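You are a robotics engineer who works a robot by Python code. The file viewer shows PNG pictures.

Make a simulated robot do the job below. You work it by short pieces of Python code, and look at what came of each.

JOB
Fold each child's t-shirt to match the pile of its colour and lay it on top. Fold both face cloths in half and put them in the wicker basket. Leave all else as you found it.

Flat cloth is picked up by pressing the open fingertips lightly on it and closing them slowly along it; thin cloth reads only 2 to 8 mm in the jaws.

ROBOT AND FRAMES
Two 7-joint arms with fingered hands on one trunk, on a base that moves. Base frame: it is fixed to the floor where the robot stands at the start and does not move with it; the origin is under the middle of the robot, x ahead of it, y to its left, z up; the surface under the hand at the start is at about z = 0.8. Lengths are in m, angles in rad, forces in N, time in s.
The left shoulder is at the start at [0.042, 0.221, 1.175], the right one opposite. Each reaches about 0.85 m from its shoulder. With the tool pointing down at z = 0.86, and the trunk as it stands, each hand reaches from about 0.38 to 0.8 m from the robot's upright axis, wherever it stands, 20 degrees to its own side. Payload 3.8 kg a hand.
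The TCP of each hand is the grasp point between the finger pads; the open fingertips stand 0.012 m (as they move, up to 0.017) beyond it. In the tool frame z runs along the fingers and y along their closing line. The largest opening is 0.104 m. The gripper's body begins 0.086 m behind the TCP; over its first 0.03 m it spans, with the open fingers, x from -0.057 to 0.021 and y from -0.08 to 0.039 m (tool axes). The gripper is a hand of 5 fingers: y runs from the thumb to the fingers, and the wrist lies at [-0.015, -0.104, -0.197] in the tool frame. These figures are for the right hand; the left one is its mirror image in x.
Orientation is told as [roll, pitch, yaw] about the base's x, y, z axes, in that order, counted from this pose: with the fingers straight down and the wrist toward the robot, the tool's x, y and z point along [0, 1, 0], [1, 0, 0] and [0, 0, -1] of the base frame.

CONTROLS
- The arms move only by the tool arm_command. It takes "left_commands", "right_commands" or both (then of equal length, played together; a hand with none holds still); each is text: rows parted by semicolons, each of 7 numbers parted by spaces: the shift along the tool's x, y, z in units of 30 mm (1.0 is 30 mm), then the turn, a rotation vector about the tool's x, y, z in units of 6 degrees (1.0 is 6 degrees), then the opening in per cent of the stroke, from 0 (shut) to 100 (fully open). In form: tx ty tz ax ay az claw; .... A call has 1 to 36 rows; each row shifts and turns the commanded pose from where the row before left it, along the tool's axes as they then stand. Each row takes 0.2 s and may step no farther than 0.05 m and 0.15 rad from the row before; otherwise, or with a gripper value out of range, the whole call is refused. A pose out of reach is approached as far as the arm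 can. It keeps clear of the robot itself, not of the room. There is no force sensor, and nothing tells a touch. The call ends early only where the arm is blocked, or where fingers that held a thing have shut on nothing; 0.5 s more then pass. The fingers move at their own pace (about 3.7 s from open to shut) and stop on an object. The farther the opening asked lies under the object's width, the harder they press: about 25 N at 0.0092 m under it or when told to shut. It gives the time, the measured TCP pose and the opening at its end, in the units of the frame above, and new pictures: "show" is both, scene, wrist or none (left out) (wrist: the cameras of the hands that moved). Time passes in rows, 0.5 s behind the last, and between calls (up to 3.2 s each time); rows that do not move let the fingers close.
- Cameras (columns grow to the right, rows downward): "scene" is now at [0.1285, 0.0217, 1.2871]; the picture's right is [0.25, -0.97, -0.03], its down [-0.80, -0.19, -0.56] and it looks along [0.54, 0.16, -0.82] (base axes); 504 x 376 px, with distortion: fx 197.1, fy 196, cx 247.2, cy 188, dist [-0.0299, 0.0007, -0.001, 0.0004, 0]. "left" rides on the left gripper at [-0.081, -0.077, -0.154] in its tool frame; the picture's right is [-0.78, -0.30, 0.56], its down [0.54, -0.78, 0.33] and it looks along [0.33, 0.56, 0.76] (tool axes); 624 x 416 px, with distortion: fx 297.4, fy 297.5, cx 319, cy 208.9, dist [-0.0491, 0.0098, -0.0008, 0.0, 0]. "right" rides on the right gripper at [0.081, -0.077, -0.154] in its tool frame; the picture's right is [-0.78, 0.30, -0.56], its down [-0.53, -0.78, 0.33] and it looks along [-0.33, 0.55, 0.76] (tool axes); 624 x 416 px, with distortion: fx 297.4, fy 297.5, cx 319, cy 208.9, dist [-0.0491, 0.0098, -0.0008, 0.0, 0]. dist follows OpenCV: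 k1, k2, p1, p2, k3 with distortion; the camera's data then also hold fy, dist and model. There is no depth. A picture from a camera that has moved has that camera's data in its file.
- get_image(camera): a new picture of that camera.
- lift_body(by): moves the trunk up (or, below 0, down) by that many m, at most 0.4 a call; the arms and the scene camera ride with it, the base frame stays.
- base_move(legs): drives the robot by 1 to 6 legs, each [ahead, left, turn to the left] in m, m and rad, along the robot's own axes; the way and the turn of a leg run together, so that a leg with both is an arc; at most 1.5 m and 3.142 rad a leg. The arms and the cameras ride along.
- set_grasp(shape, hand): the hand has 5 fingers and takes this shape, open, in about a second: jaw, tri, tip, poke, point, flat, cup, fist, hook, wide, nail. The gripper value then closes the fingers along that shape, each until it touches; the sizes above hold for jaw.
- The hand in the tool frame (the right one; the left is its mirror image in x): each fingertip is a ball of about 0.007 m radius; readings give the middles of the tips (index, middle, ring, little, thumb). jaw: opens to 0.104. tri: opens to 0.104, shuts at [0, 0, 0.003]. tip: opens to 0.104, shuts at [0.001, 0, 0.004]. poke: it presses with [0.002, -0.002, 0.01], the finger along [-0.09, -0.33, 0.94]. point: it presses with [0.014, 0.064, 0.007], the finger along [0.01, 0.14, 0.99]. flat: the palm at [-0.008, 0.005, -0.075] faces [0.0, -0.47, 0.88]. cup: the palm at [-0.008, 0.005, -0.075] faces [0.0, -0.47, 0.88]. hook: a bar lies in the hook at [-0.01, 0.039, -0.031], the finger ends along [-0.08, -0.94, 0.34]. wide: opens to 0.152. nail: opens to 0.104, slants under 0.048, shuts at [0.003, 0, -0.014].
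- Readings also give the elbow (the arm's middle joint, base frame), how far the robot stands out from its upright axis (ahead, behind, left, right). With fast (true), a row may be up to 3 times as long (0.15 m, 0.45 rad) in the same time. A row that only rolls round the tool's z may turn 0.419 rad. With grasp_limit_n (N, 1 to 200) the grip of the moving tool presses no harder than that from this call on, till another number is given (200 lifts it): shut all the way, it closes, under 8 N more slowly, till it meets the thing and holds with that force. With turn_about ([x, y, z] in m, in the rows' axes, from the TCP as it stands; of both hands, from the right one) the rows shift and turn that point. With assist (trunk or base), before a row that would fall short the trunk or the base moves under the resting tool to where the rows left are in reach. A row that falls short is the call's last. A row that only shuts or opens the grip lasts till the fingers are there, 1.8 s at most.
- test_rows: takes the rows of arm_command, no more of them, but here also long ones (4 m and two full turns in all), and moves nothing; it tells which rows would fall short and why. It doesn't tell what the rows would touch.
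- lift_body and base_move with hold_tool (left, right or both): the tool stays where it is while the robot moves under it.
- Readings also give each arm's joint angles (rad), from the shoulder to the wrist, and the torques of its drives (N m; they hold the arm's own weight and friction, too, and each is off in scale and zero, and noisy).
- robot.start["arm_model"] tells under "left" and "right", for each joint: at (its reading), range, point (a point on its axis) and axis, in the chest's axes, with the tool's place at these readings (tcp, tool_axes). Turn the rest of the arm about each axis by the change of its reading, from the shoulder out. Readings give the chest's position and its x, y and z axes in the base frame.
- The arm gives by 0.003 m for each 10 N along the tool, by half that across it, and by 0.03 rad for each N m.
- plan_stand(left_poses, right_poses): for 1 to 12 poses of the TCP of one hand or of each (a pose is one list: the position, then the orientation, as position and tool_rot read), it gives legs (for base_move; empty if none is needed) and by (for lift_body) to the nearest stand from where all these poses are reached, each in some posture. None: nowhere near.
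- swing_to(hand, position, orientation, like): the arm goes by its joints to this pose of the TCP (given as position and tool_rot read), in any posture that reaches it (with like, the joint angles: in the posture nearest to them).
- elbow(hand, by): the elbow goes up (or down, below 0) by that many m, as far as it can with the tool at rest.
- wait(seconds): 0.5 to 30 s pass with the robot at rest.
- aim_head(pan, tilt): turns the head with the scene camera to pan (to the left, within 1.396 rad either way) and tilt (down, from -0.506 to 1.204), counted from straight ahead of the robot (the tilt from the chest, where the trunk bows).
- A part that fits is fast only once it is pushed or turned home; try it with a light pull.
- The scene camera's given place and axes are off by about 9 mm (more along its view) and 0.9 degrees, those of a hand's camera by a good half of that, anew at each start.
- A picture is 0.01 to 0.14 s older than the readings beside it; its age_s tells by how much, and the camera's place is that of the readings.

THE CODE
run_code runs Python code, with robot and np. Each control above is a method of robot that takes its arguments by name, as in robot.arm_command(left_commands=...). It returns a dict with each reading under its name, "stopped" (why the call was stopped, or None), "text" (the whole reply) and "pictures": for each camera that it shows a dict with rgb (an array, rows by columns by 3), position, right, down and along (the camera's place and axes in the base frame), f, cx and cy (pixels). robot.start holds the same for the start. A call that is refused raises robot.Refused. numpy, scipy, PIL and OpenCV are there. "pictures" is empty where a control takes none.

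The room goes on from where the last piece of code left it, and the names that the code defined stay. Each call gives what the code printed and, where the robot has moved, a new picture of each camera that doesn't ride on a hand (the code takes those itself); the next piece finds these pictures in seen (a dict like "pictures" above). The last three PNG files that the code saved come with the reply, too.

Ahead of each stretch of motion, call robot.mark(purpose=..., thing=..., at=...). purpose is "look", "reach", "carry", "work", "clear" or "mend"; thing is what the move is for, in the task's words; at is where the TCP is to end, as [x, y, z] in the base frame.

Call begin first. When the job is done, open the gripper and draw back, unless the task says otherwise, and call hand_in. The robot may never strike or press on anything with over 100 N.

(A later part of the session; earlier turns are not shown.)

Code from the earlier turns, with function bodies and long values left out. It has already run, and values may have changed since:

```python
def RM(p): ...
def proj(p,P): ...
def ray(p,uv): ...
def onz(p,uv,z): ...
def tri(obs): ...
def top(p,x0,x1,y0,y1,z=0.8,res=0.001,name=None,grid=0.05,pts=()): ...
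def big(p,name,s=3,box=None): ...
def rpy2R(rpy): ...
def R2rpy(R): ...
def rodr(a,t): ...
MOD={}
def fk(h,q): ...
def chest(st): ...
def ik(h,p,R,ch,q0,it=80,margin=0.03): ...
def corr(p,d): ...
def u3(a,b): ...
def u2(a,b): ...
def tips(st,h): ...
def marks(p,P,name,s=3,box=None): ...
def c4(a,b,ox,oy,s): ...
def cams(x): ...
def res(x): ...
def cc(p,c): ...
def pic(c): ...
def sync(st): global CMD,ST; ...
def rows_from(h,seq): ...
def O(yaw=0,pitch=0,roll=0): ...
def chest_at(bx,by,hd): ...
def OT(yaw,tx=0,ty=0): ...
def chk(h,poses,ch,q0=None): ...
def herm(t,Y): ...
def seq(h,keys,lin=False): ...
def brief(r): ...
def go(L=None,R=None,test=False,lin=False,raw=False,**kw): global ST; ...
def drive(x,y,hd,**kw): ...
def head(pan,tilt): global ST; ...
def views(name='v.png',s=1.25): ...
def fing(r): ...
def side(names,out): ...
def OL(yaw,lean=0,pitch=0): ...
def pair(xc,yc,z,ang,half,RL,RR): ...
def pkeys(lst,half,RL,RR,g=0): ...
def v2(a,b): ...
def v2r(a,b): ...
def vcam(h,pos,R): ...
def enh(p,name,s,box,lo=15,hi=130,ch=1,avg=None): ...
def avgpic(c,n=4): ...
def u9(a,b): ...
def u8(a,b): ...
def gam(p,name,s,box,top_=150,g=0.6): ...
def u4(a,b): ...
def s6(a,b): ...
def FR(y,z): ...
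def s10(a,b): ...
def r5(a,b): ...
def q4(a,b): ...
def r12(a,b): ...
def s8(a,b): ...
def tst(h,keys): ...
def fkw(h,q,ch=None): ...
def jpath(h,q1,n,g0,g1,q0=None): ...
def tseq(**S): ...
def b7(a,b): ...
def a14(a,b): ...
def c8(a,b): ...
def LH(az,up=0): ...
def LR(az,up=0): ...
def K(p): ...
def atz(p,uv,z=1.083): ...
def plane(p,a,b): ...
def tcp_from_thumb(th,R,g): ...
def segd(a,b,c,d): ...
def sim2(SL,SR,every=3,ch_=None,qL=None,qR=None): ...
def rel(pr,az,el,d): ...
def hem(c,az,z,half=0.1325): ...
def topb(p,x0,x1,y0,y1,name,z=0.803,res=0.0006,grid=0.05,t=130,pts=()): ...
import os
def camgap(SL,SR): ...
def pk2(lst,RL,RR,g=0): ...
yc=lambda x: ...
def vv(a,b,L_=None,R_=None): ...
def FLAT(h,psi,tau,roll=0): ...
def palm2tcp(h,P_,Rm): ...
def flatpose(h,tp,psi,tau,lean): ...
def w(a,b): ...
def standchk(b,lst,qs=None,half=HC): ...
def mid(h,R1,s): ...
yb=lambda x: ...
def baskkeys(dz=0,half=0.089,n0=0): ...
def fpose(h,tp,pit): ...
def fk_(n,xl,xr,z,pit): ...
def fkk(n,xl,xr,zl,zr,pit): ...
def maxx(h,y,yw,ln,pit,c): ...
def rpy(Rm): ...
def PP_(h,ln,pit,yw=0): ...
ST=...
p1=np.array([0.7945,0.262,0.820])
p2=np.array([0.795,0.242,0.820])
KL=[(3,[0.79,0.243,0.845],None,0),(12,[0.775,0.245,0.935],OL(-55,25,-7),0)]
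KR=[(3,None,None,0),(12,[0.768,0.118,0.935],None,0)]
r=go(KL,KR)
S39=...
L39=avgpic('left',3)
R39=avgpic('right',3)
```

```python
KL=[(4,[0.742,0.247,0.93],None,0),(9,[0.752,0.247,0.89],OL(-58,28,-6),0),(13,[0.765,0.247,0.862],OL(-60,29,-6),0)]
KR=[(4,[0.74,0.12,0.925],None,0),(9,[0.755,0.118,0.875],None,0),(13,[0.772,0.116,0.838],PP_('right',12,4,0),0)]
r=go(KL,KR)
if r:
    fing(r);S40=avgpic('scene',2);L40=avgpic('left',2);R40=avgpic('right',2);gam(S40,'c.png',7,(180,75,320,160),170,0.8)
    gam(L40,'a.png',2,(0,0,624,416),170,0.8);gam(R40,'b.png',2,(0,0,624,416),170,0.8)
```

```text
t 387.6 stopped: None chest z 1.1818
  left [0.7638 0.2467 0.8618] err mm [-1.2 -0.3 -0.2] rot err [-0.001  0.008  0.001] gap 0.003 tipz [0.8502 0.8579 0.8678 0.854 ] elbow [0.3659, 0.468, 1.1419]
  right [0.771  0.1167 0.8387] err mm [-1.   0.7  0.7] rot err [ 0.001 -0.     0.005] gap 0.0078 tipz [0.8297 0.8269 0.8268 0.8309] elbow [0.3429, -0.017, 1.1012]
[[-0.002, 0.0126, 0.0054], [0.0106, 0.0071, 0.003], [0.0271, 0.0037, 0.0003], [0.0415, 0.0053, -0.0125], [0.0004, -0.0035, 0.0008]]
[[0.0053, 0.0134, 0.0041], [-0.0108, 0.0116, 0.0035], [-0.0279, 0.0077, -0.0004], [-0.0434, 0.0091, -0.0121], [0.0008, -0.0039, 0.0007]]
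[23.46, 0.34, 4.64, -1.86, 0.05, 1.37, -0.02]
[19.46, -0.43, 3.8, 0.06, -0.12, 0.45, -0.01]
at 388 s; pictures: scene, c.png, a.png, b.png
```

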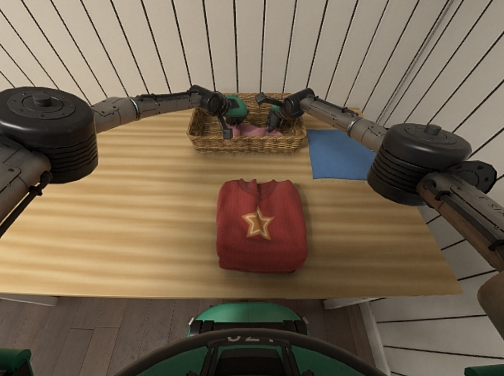

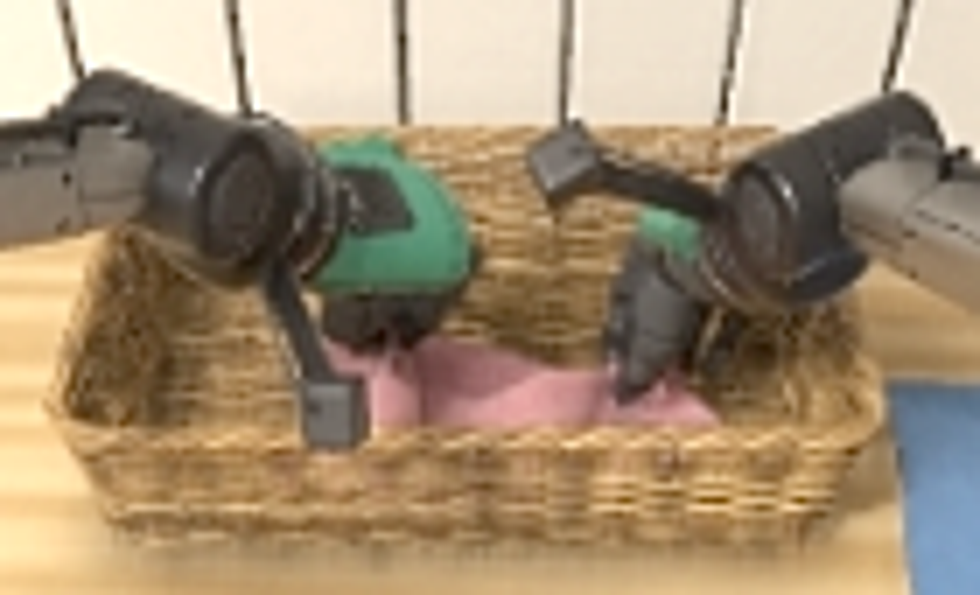

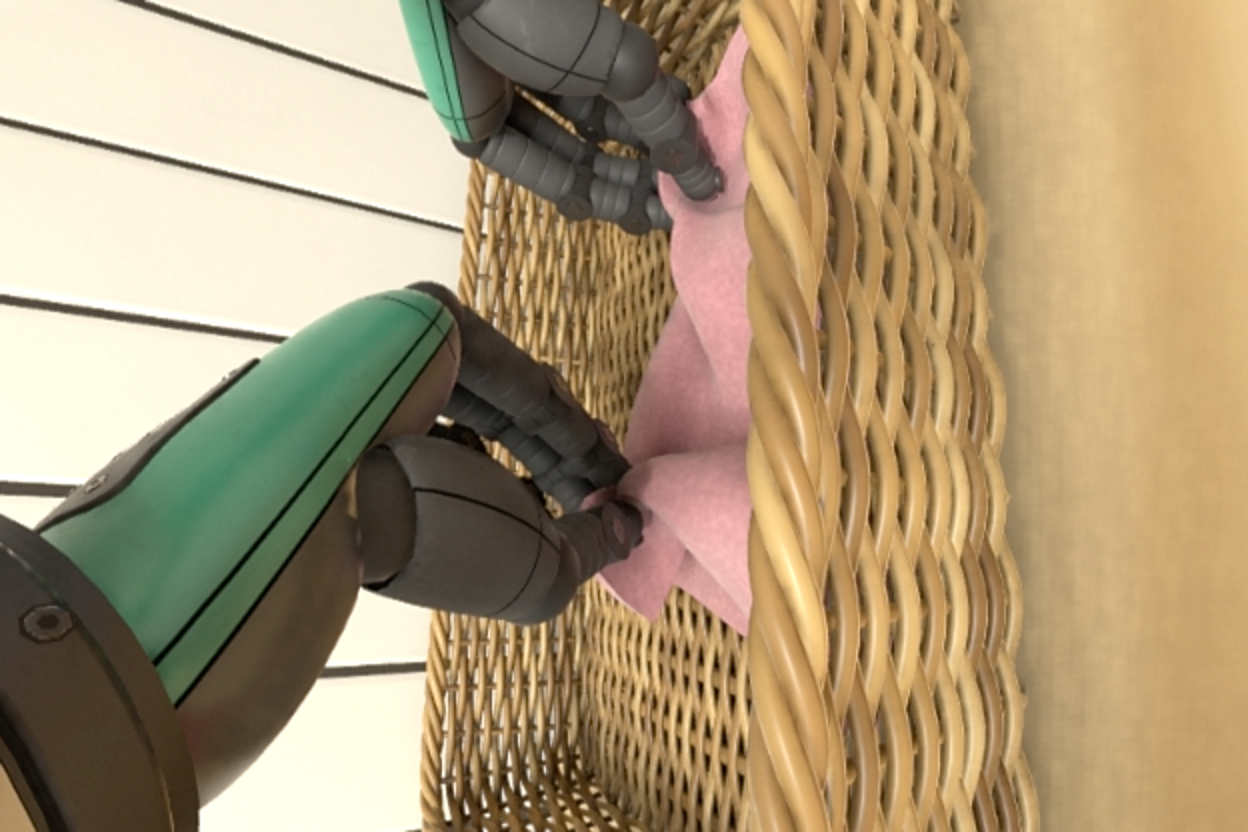

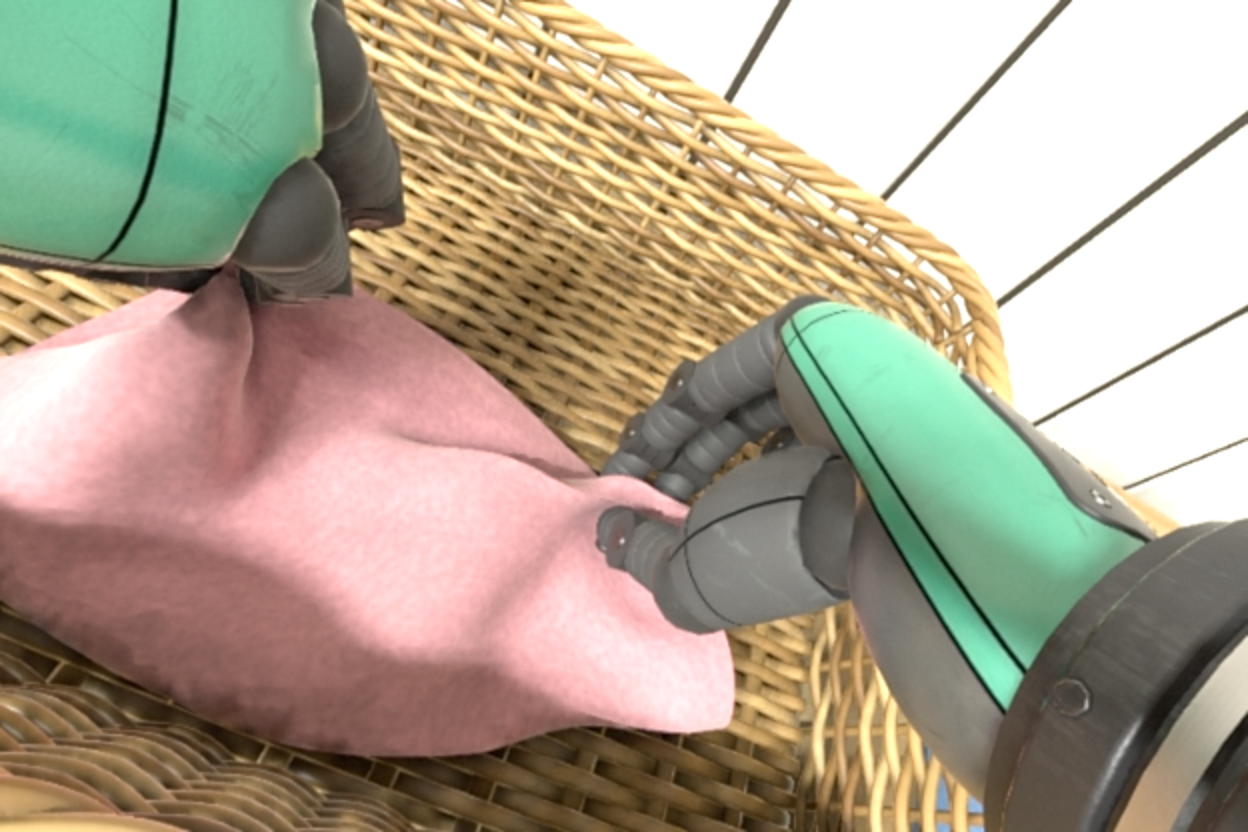

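```python
RL4=OL(-68,39,-5)
KL=[(6,[0.79,0.247,0.829],RL4,0),(18,[0.787,0.268,0.8275],OL(-71,39,-4),50),(20,None,None,50),(24,[0.778,0.275,0.875],OL(-60,28,-4),55),(33,[0.72,0.295,0.96],OL(-14,-6,-10),55)]
KR=[(6,[0.776,0.116,0.834],PP_('right',12,5,0),0),(14,None,None,0),(21,[0.769,0.116,0.838],None,32),(25,[0.765,0.114,0.885],None,45),(33,[0.71,0.11,0.96],OL(10,8,-10),55)]
SL,SR=seq('left',KL,True),seq('right',KR,True);print(camgap(SL,SR))
r=go(KL,KR,lin=True)
if r:
    S41=avgpic('scene',2);L41,R41=views()
    topb(L41,0.66,0.95,0.0,0.42,'a.png',z=0.818,t=200);topb(R41,0.66,0.95,0.0,0.42,'b.png',z=0.818,t=200);side(['a.png','b.png'],'c.png');os.remove('a.png');os.remove('b.png')
```

```text
[0.14 0.14 0.15 0.15 0.16 0.16 0.17 0.17 0.17 0.17 0.17 0.17 0.18 0.18 0.18 0.18 0.18 0.18 0.18 0.18 0.17 0.16 0.15 0.15 0.14 0.13 0.12 0.12 0.11 0.1  0.1
 0.1  0.1 ]
t 394.6 stopped: None chest z 1.1808
  left [0.72   0.2943 0.9604] err mm [ 0.  -0.7  0.4] rot err [-0.003  0.001 -0.004] gap 0.0573 tipz [0.9561 0.955  0.9562 0.9433] elbow [0.345, 0.5519, 1.2291]
  right [0.7095 0.1102 0.9597] err mm [-0.5  0.2 -0.3] rot err [-0.002  0.004 -0.   ] gap 0.057 tipz [0.9551 0.9532 0.9543 0.9429] elbow [0.314, -0.141, 1.165]
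at 395 s; pictures: scene, v.png, c.png
```

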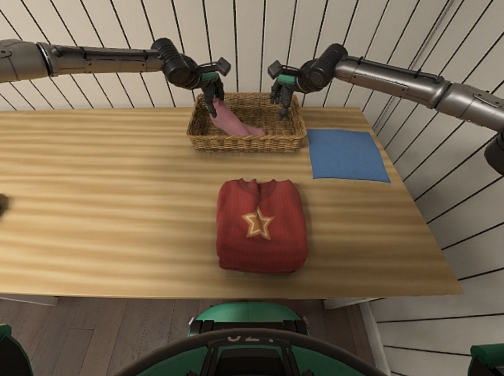

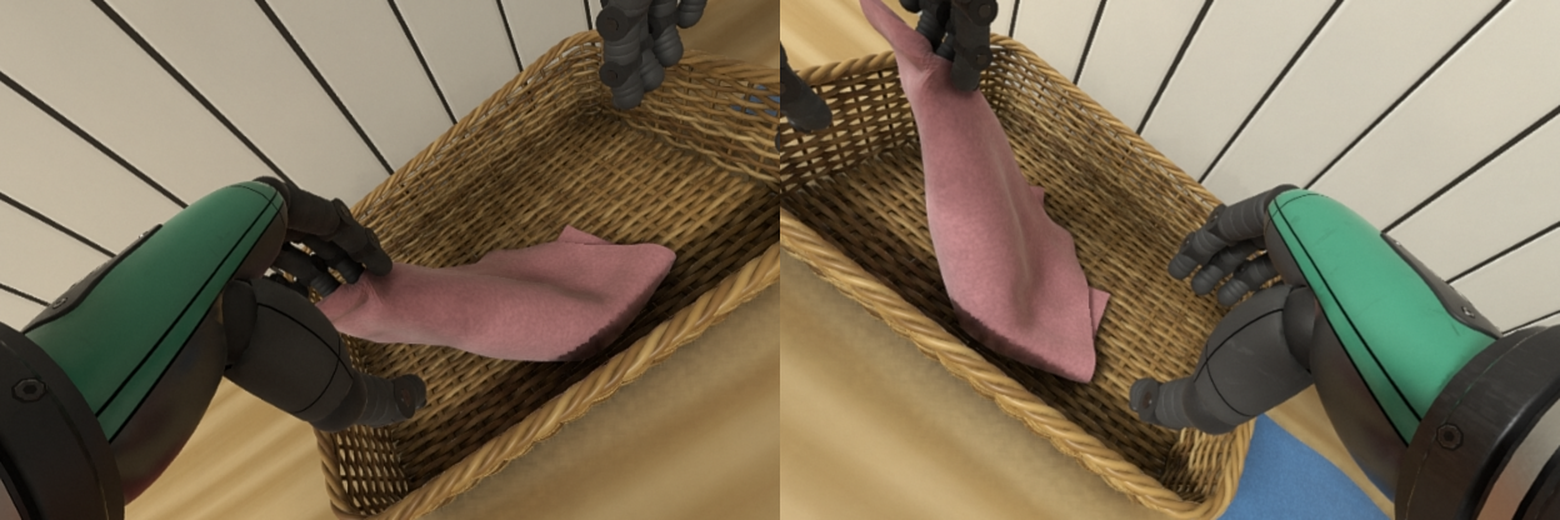

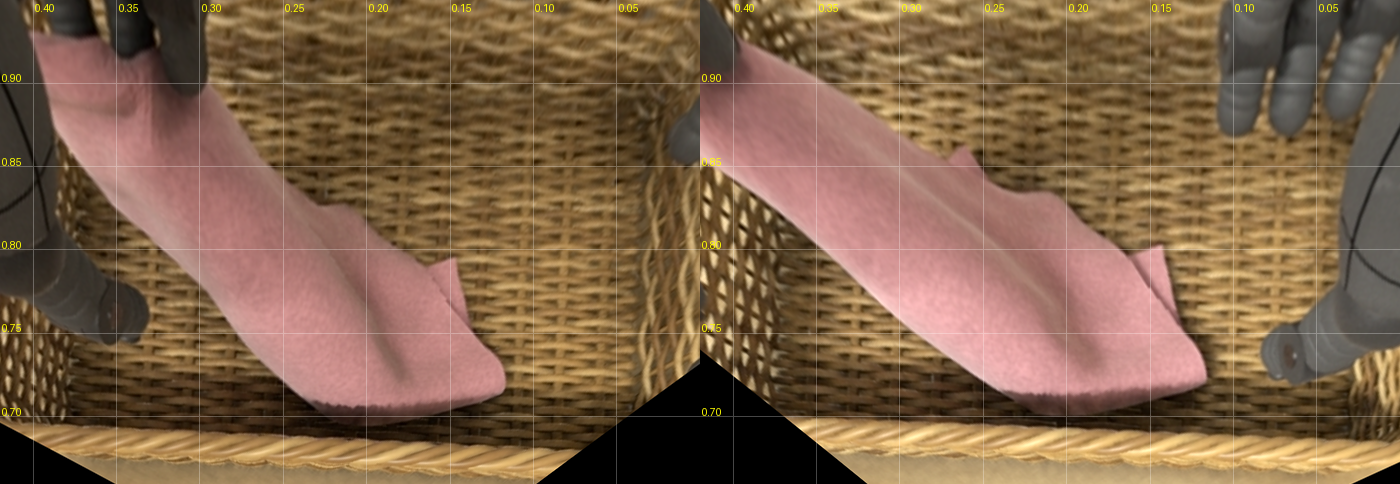

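```python
KL=[(8,[0.735,0.29,1.0],OL(-14,-6,-14),0),(16,[0.73,0.30,1.19],OL(-10,-6,-35),0),(24,[0.68,0.56,1.19],OL(5,-4,-30),0)]
KR=[(8,[0.70,0.07,0.98],None,55),(18,[0.60,0.05,0.98],OL(10,8,-5),55)]
robot.mark(purpose='mend',thing="pink face cloth (lay flat again)",at=[0.68,0.56,1.19])
SL,SR=seq('left',KL),seq('right',KR)
r=go(SL[:16],SR[:16],raw=True)
if r:
    fing(r);S42=avgpic('scene',1);L42,R42=views();gam(S42,'a.png',5,(160,0,340,160),170,0.8)
```

```text
t 399.1 stopped: None chest z 1.1819
  left [0.7302 0.2988 1.19  ] err mm [ 0.2 -1.2  0. ] rot err [-0.001  0.003  0.003] gap 0.0 tipz [1.1807 1.1805 1.179  1.1782] elbow [0.3042, 0.5889, 1.2959]
  right [0.6153 0.0524 0.9799] err mm [ 0.5  0.2 -0.1] rot err [-0.003  0.002  0.004] gap 0.057 tipz [0.9729 0.9709 0.9722 0.9655] elbow [0.2469, -0.2202, 1.1778]
[[-0.0052, 0.0008, 0.004], [0.0142, 0.0064, 0.0057], [0.0277, -0.001, 0.0006], [0.0426, 0.0031, -0.012], [0.0013, -0.0029, 0.0037]]
[[0.0059, 0.035, 0.0044], [-0.0109, 0.0355, 0.0041], [-0.0285, 0.0353, 0.0004], [-0.0432, 0.0382, -0.0125], [0.0004, -0.0364, 0.0038]]
[20.47, -1.32, 6.58, -2.37, -0.49, 0.4, 0.01]
[15.38, -0.91, 9.52, -1.14, -0.29, 0.5, 0.0]
at 399 s; pictures: scene, v.png, a.png
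```

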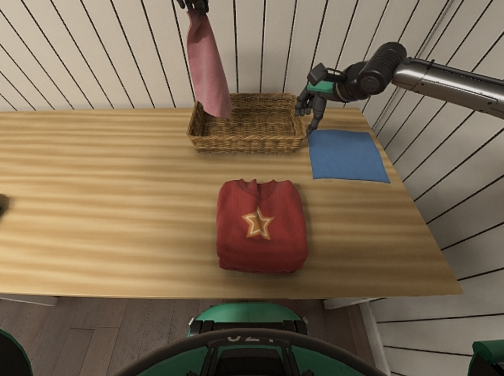

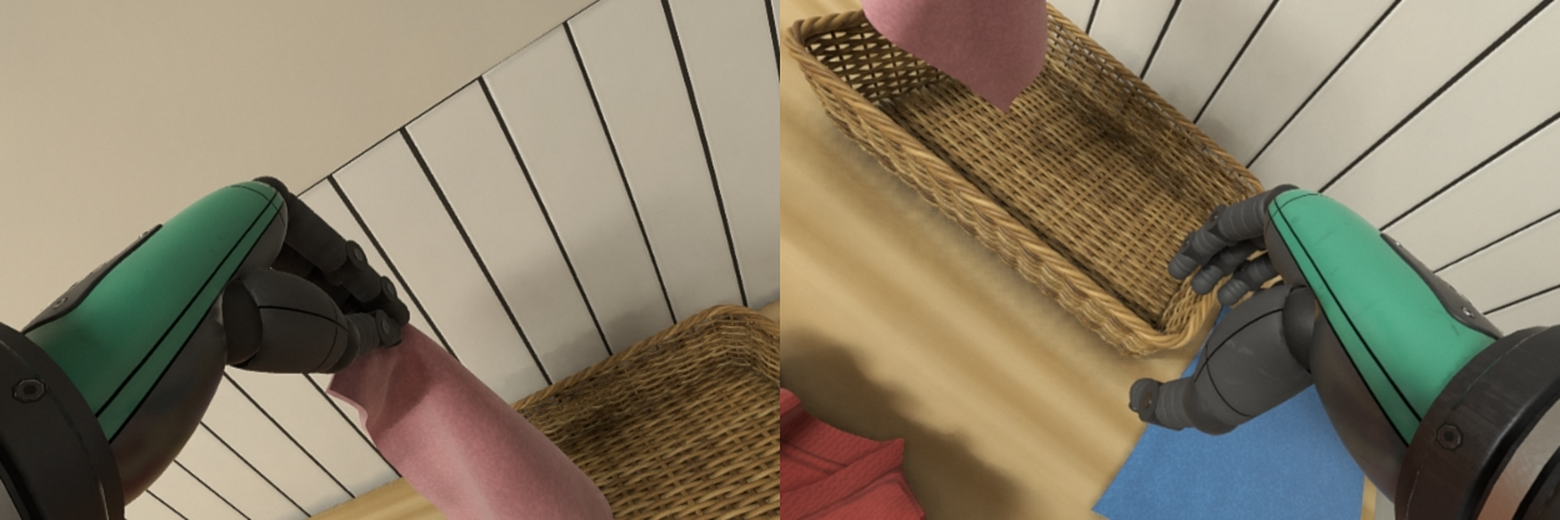

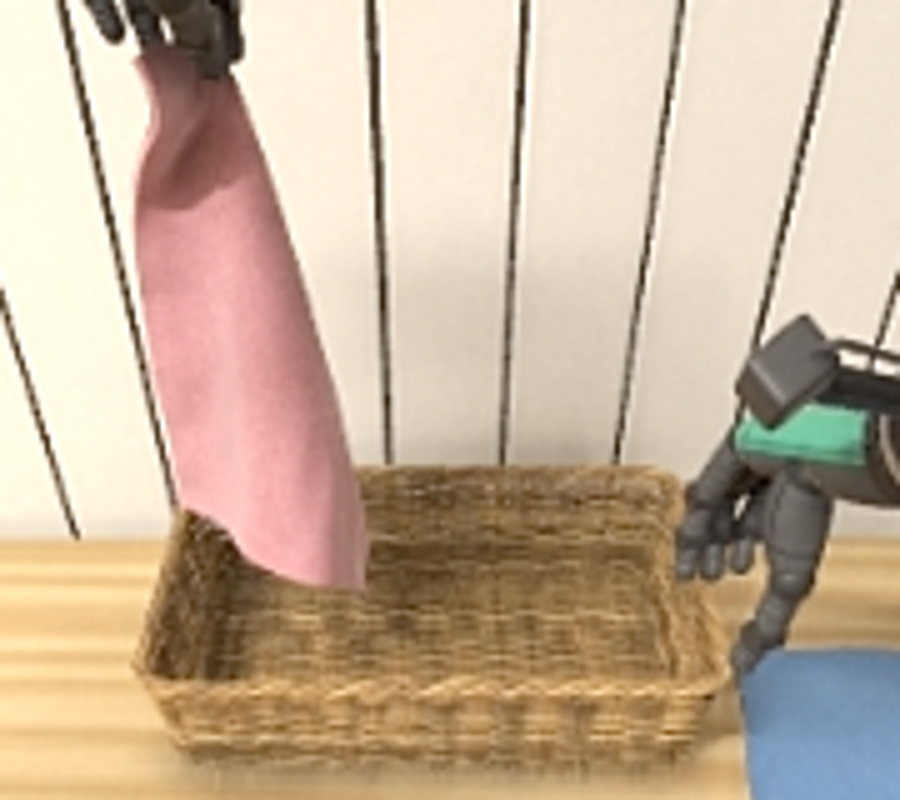

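```python
import inspect
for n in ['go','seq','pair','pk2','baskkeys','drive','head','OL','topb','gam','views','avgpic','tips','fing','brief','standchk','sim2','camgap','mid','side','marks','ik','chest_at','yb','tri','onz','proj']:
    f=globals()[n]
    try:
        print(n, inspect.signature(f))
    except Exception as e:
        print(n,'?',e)
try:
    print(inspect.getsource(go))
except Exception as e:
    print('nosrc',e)
p=avgpic('scene',3)
gam(p,'a.png',2)
l,r=views()
print(brief(ST) if True else '')
```

```text
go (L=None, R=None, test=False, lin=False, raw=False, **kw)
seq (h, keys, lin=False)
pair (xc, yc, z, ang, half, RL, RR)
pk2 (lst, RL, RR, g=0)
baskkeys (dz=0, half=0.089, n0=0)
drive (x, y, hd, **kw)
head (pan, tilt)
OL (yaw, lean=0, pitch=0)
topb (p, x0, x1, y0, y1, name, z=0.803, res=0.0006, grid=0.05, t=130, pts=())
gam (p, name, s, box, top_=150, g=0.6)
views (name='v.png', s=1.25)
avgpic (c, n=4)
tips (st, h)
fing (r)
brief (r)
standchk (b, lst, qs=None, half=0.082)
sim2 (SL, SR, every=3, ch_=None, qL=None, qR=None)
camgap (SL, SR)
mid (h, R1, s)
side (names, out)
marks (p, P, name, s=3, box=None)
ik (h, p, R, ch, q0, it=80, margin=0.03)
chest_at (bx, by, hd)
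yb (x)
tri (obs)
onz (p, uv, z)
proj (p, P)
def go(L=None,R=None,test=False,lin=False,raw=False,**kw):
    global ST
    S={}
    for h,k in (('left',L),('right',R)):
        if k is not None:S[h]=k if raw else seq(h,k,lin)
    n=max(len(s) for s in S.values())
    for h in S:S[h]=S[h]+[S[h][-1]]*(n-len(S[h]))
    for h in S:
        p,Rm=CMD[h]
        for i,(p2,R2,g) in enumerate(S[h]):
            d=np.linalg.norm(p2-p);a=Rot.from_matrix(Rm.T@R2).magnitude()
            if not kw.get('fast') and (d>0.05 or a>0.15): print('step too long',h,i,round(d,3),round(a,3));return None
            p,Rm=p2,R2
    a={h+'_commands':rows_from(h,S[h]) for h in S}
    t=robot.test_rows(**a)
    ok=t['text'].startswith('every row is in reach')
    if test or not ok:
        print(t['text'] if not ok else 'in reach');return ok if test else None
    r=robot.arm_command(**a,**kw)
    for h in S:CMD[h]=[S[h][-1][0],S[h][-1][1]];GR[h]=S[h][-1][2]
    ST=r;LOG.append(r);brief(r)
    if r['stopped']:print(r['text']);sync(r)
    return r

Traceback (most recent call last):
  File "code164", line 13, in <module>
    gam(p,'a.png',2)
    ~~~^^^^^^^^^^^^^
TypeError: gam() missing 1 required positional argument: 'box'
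at 403 s; pictures: none, as the robot has not moved
```

```python
p=avgpic('scene',3)
gam(p,'a.png',2,(0,0,504,376))
l,r=views()
```

```text
at 405 s; pictures: a.png, v.png
```

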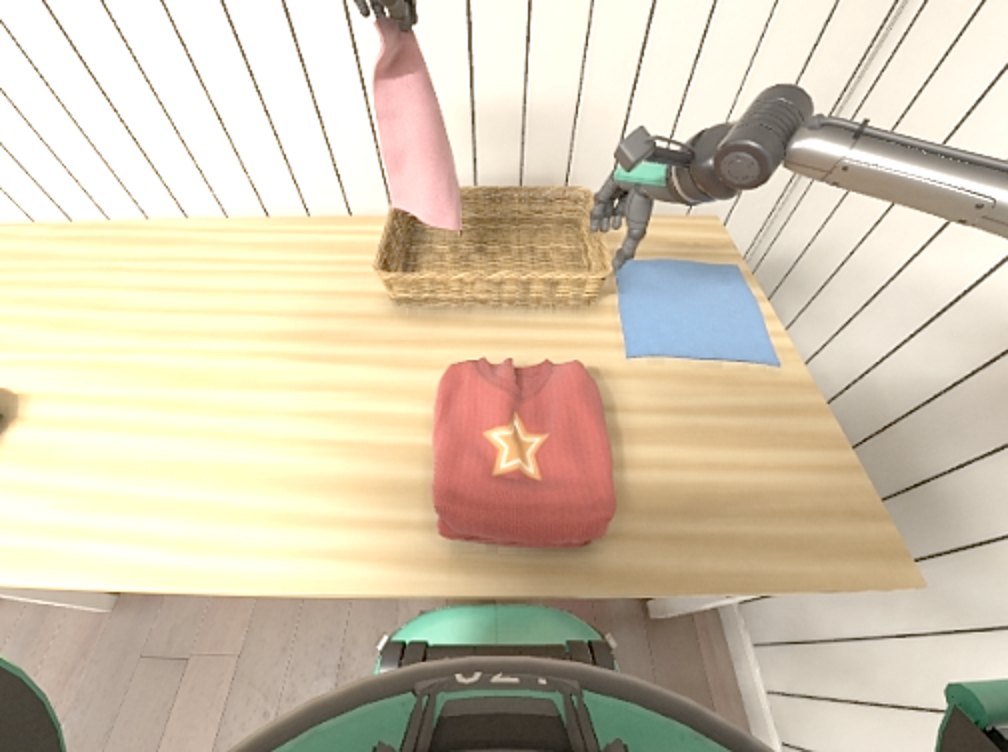

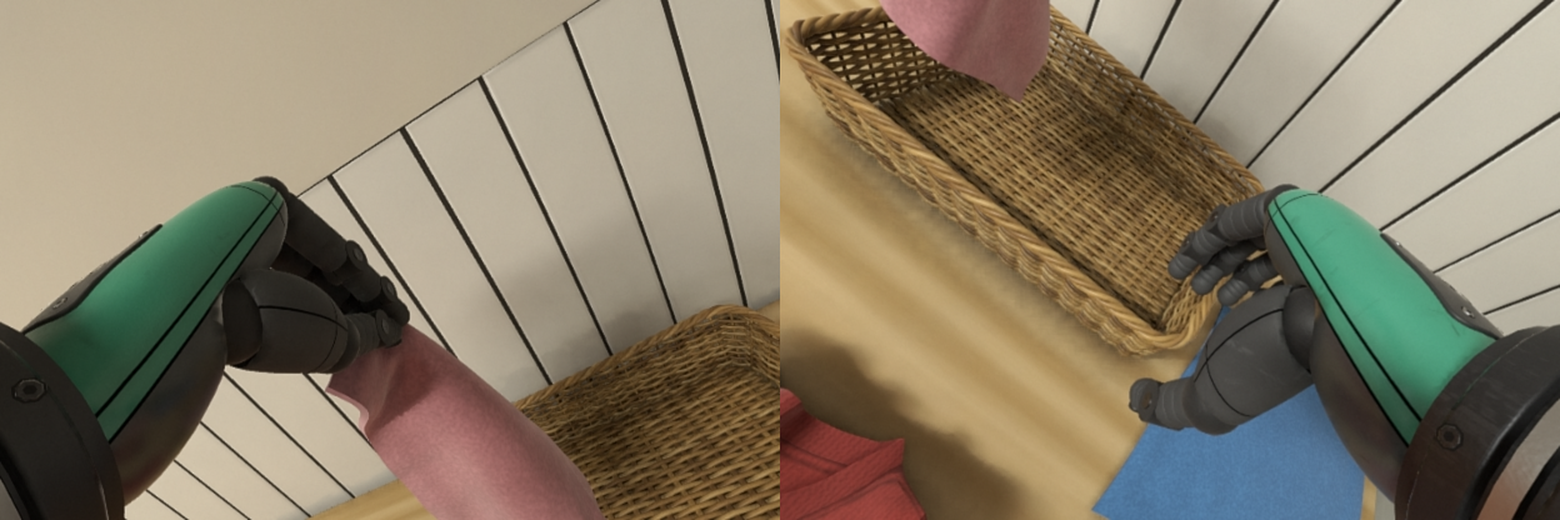

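```python
print(ST['robot x, y, heading'],ST['left_joint angles'],ST['right_joint angles'],ST['right_elbow'],ST['left_elbow'])
c=chest_at(0.02,0.60,0)
q=np.array(ST['left_joint angles'])
path=[((0.74,0.66,1.21),OL(-26,-6,-35)),((0.79,0.585,1.10),OL(-26,-6,-33)),((0.73,0.605,1.02),OL(-26,-6,-30)),((0.64,0.64,0.93),OL(-26,-6,-24)),((0.55,0.67,0.86),OL(-26,-6,-17)),((0.48,0.695,0.83),OL(-26,-6,-12))]
for p_,R_ in path:
    q,e,PP=ik('left',p_,R_,c,q,it=250);print(p_,'e %.4f'%e,np.round(q,2),'el',np.round(PP[3],2),'wr',np.round(PP[5],2))
print(MOD['left']['rng'])
l=avgpic('left',4);gam(l,'a.png',4,(220,190,420,400),110,0.6)
```

```text
[0.0231, 0.2283, -0.034] [2.211, 0.62, -1.972, 1.546, 0.86, -0.689, 1.375] [1.691, 0.949, -1.63, 1.766, 1.155, -0.86, 0.824] [0.2469, -0.2202, 1.1778] [0.3042, 0.5889, 1.2959]
(0.74, 0.66, 1.21) e 0.0002 [ 2.22  0.53 -2.03  1.28  1.6  -0.33  0.6 ] el [0.29 0.95 1.3 ] wr [0.57 0.77 1.31]
(0.79, 0.585, 1.1) e 0.0001 [ 1.99  0.2  -2.11  0.92  1.6  -0.2   0.64] el [0.34 0.85 1.25] wr [0.63 0.69 1.21]
(0.73, 0.605, 1.02) e 0.0000 [ 1.87  0.45 -1.98  1.33  0.72 -0.32  1.32] el [0.33 0.92 1.22] wr [0.57 0.71 1.14]
(0.64, 0.64, 0.93) e 0.0000 [ 1.72  0.7  -1.92  1.69  0.45 -0.47  1.43] el [0.3  0.99 1.17] wr [0.49 0.74 1.07]
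(0.55, 0.67, 0.86) e 0.0000 [ 1.62  0.87 -1.97  1.94  0.33 -0.56  1.46] el [0.27 1.03 1.15] wr [0.42 0.77 1.02]
(0.48, 0.695, 0.83) e 0.0001 [ 1.59  1.   -2.04  2.12  0.28 -0.62  1.45] el [0.24 1.05 1.14] wr [0.37 0.79 1.  ]
[[-1.1519  2.9671]
 [-0.4014  2.5656]
 [-2.5656  2.5656]
 [ 0.0349  2.5133]
 [-2.8623  2.8623]
 [-2.0071  2.0071]
 [-3.002   3.002 ]]
at 405 s; pictures: a.png
```

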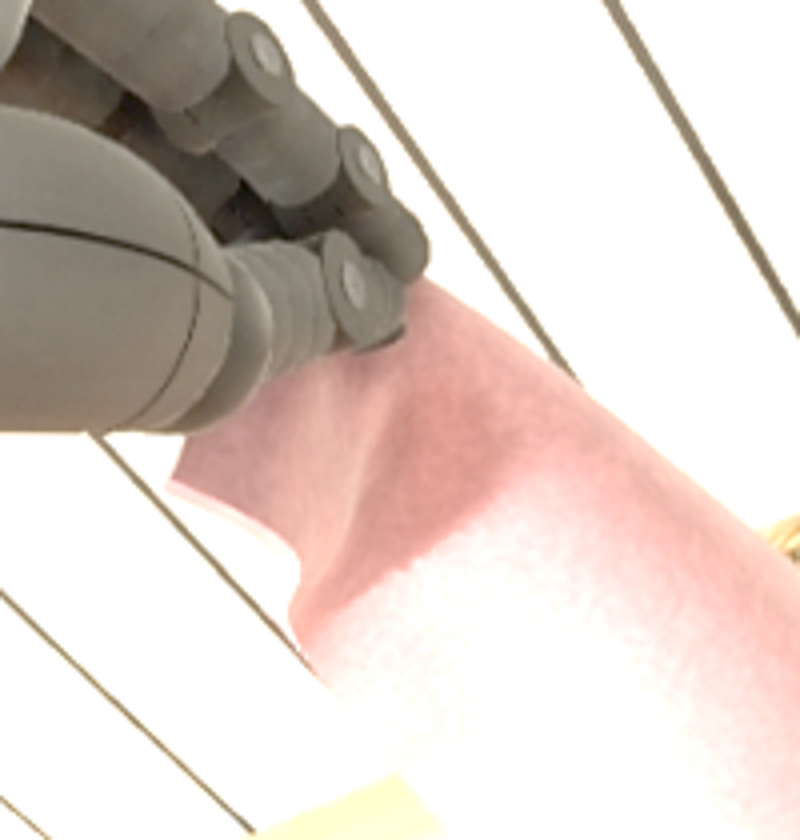

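```python
robot.mark(purpose='mend',thing='pink face cloth',at=[0.76,0.63,1.21])
r=go([(5,(0.76,0.265,1.21),OL(-28,-6,-35),0)],[(5,(0.59,0.0,0.99),OL(10,8,-6),55)])
if r and not r['stopped']:
    r=drive(0.02,0.60,0)
    print(CMD['left'][0],CMD['right'][0])
    l,rr=views()
    p=avgpic('scene',2);gam(p,'a.png',2,(0,0,504,376),190,0.8)
```

```text
t 406.7 stopped: None chest z 1.1808
  left [0.76   0.264  1.2095] err mm [ 0.  -1.  -0.5] rot err [-0.001  0.     0.003] gap 0.0 tipz [1.2002 1.199  1.1985 1.1977] elbow [0.321, 0.56, 1.2932]
  right [0.5912 0.0009 0.99  ] err mm [1.2 0.9 0. ] rot err [0.    0.003 0.004] gap 0.057 tipz [0.983  0.981  0.9822 0.9756] elbow [0.2049, -0.2491, 1.182]
base [0.0233, 0.6012, 0.005] None
[0.7543 0.6598 1.2096] [0.5949 0.3909 0.9902]
at 410 s; pictures: scene, v.png, a.png
```

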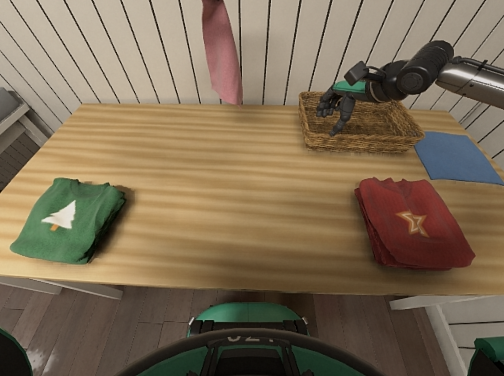

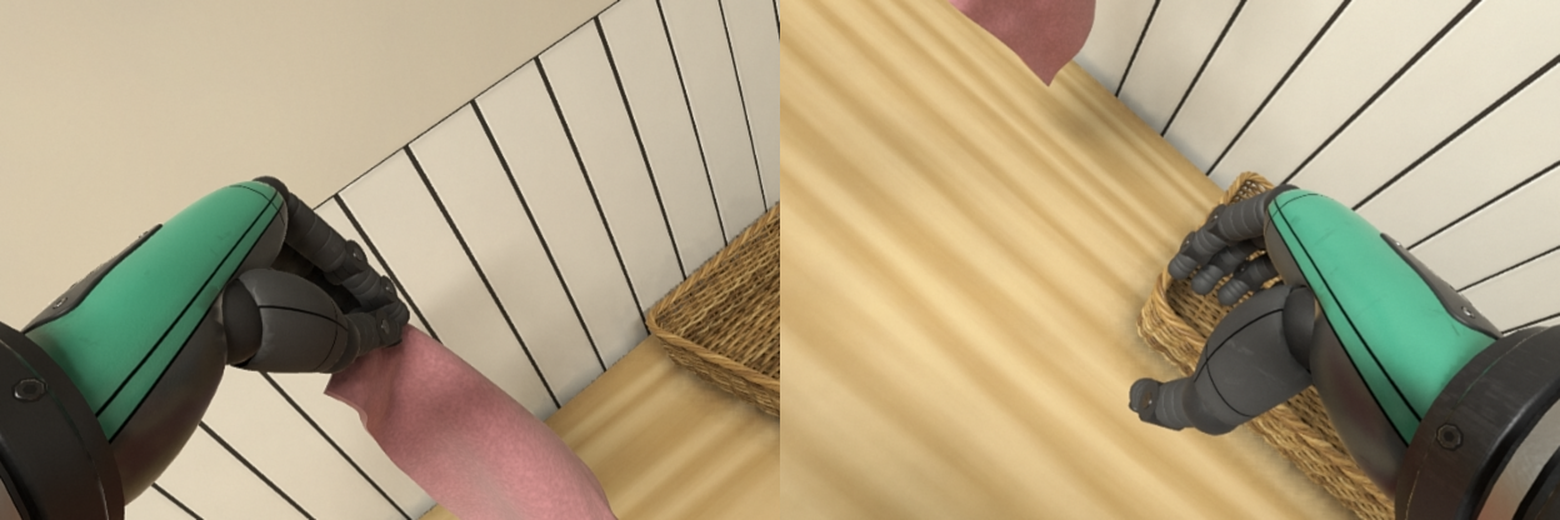

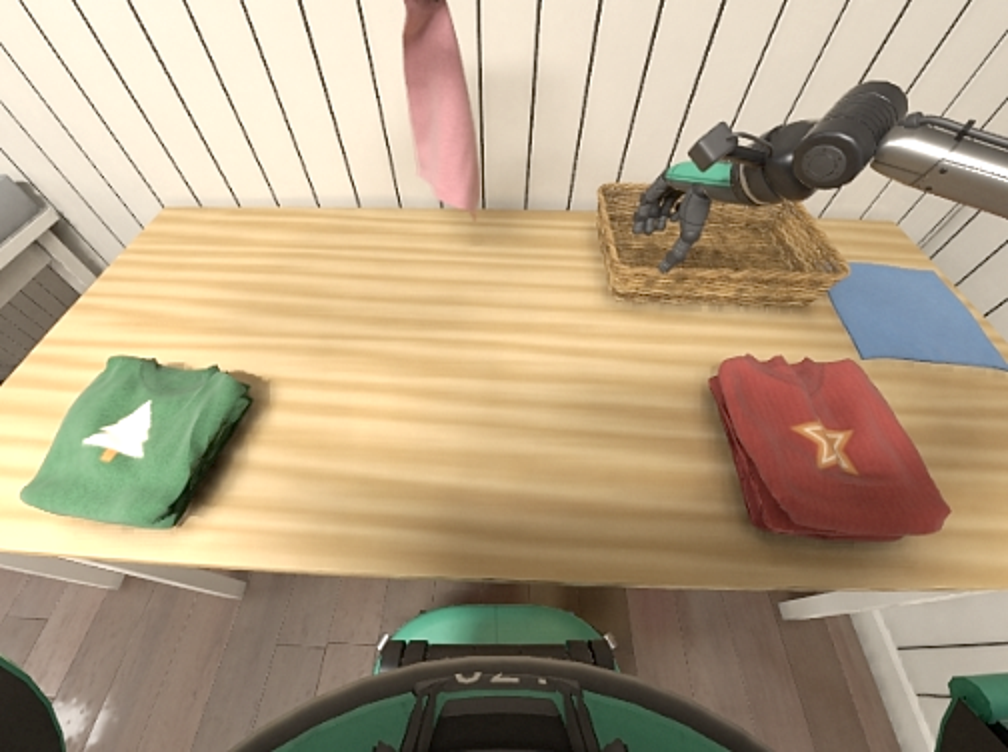

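```python
print(tri([(p,(237,107.5)),(rr,(214.4,68))]))
gam(p,'a.png',6,(185,0,265,120),150,0.7)
gam(avgpic('right',3),'b.png',4,(110,0,280,90),110,0.7)
side(['a.png','b.png'],'c.png')
```

```text
(array([0.8359, 0.6363, 0.869 ]), [2.4810322275269616, 6.521303475046373])
at 414 s; pictures: a.png, b.png, c.png
```

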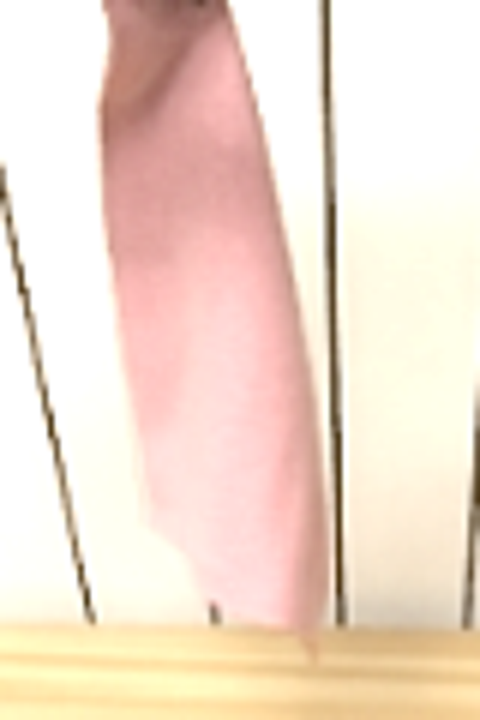

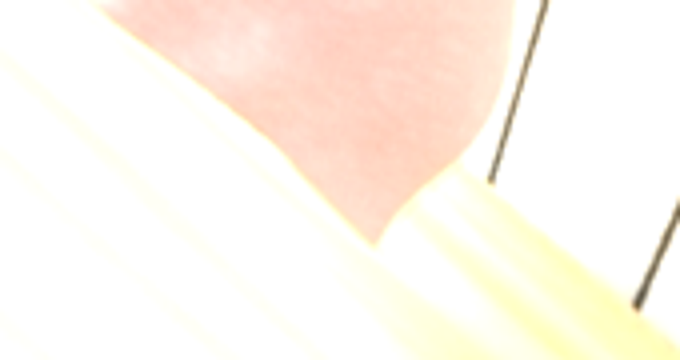

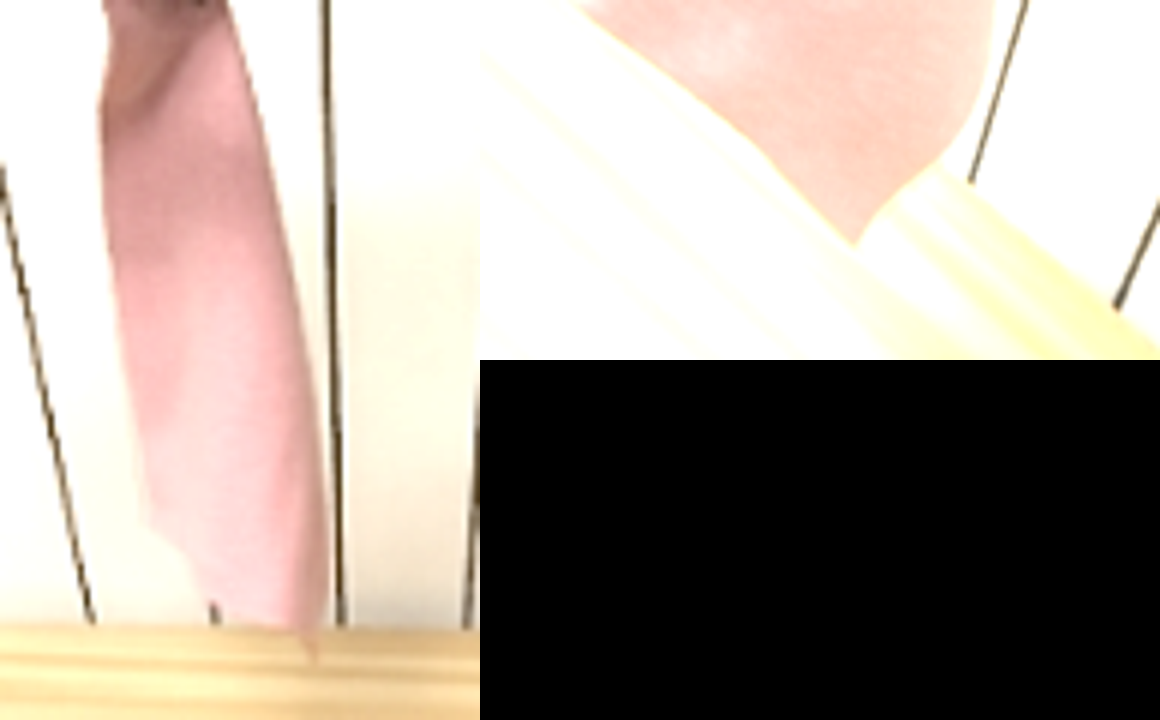

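```python
p=avgpic('scene',3);rr=avgpic('right',3)
gam(p,'a.png',6,(185,0,265,120),190,0.8)
gam(rr,'b.png',4,(110,0,280,90),190,0.8)
side(['a.png','b.png'],'c.png')
print(tri([(p,(237,108.5)),(rr,(203.3,61))]))
import os
```

```text
(array([0.8069, 0.6362, 0.8866]), [1.6249330331501446, 4.43146631767011])
at 415 s; pictures: a.png, b.png, c.png
```

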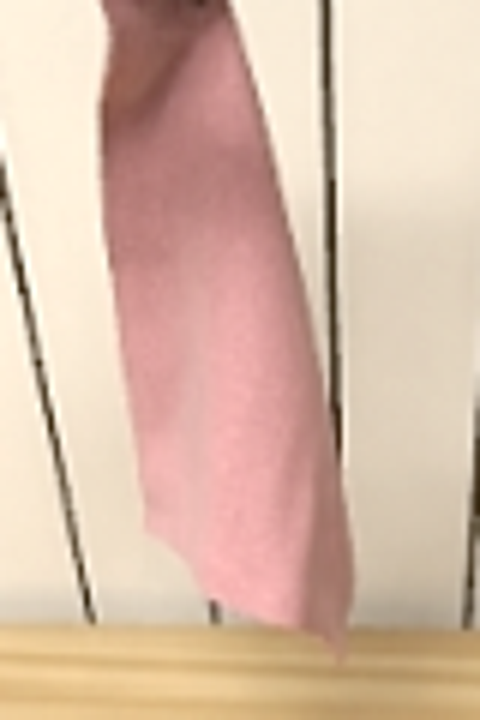

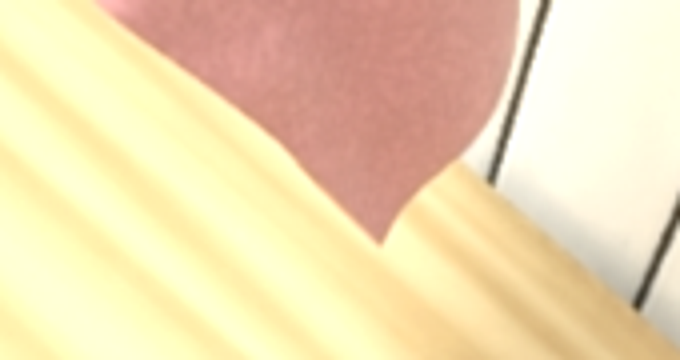

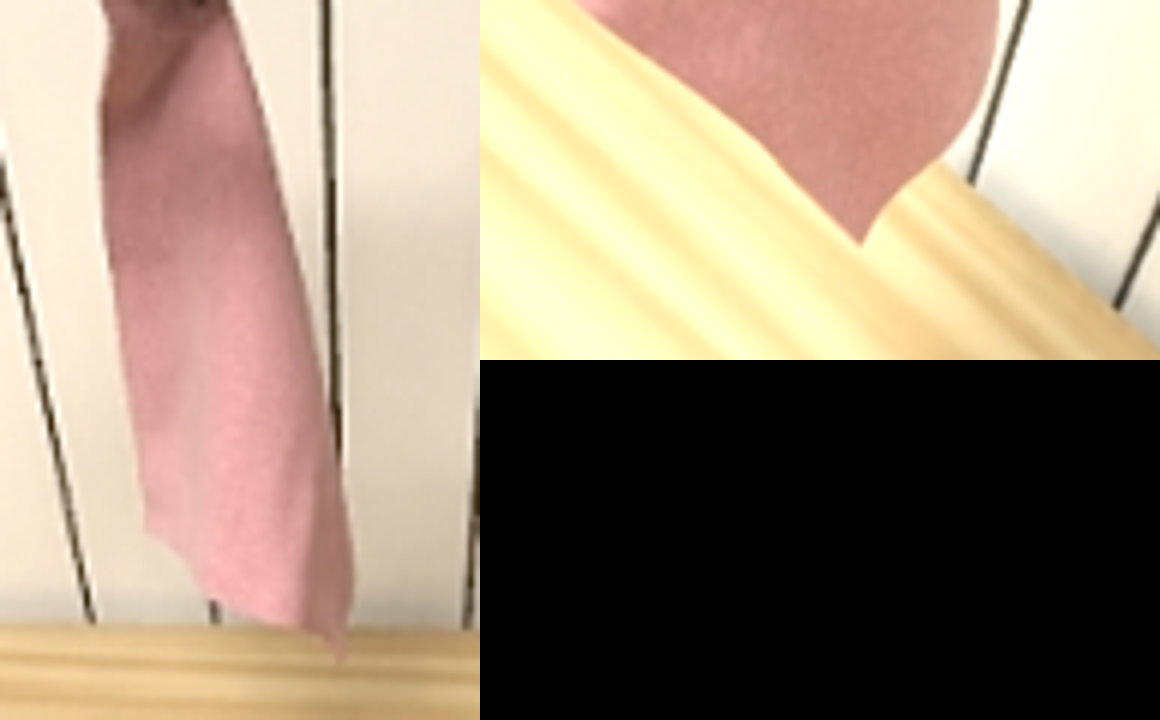

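```python
print(tri([(p,(241.3,109.5)),(rr,(204.8,61))]))
robot.mark(purpose='mend',thing='pink face cloth',at=[0.52,0.70,0.875])
Lk=[(5,(0.785,0.615,1.135),OL(-26,-6,-33),0),(8,(0.75,0.625,1.095),OL(-26,-6,-32),0),(13,(0.675,0.65,1.01),OL(-26,-6,-28),0),(18,(0.595,0.676,0.93),OL(-26,-6,-24),0),(23,(0.52,0.70,0.875),OL(-26,-6,-20),0)]
r=go(Lk)
l,rr=views()
p=avgpic('scene',2);gam(p,'a.png',3,(100,40,400,260),190,0.8)
```

```text
(array([0.7873, 0.6213, 0.8996]), [0.4225400493964754, 1.1830229734141138])
t 420.1 stopped: None chest z 1.181
  left [0.5202 0.7021 0.8738] err mm [ 0.2  2.1 -1.2] rot err [-0.005 -0.002 -0.002] gap 0.0 tipz [0.8639 0.8612 0.8629 0.8622] elbow [0.2242, 1.0658, 1.1379]
  right [0.5949 0.3933 0.9903] err mm [0.  2.4 0.1] rot err [-0.002 -0.    -0.   ] gap 0.057 tipz [0.9833 0.9813 0.9825 0.9759] elbow [0.2181, 0.1302, 1.1818]
at 420 s; pictures: scene, v.png, a.png
```

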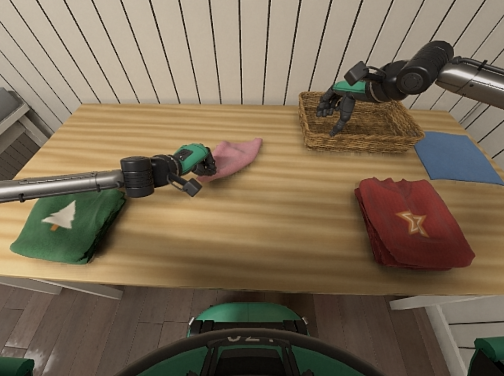

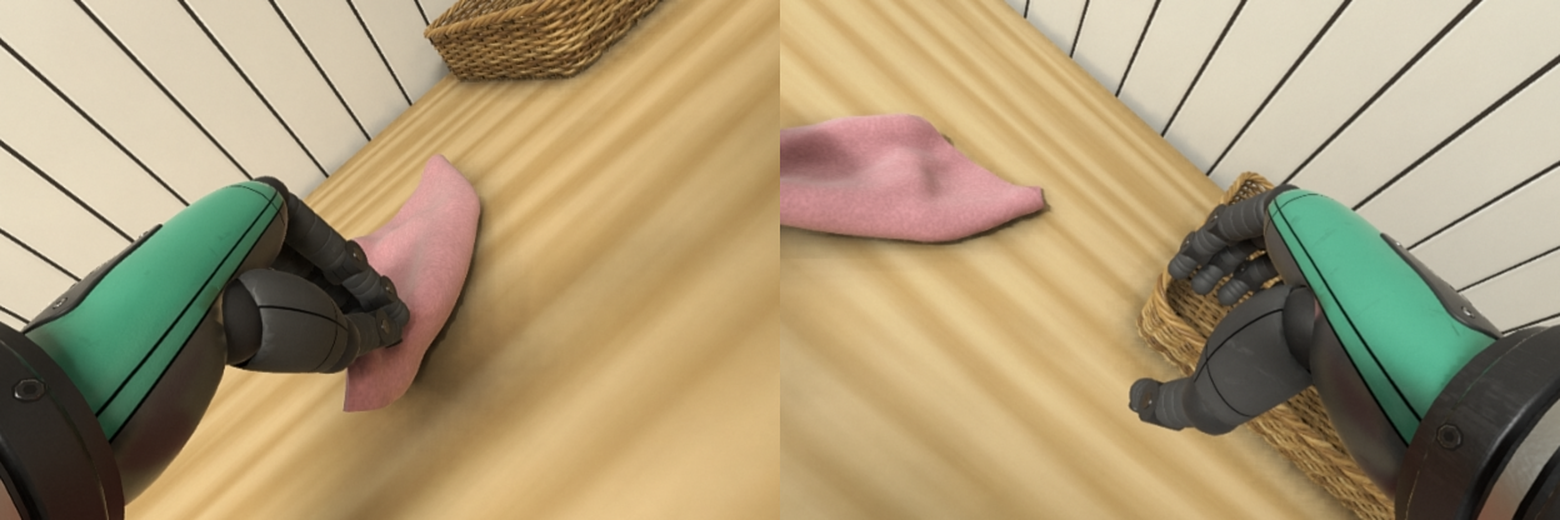

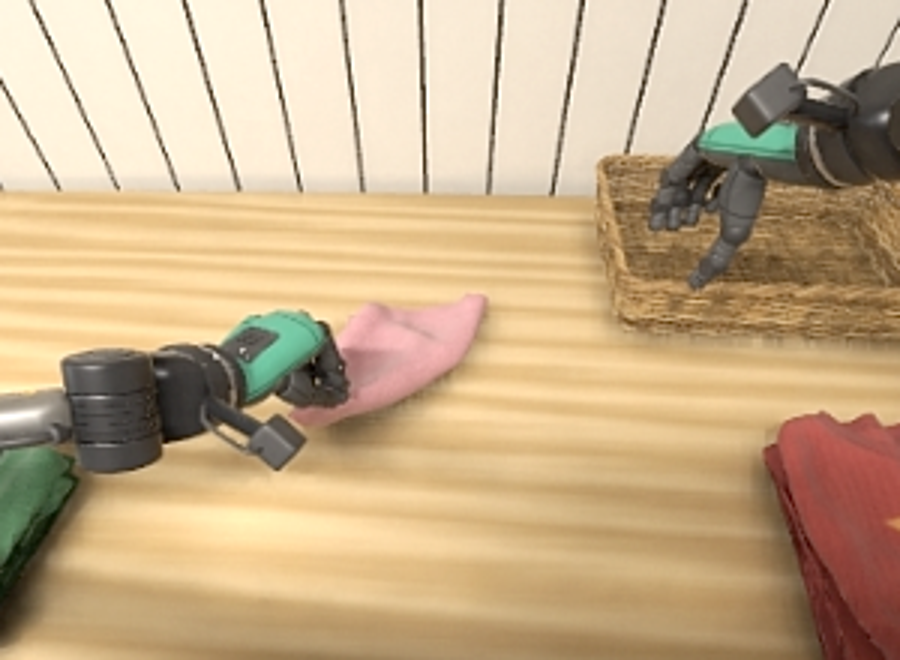

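```python
l=avgpic('left',4);rr=avgpic('right',4);p=avgpic('scene',4)
gam(l,'a.png',4,(240,100,420,350),220,0.9)
gam(rr,'b.png',5,(0,70,240,220),220,0.9)
gam(p,'c.png',9,(185,120,285,200),190,0.9)
```

```text
at 420 s; pictures: a.png, b.png, c.png
```

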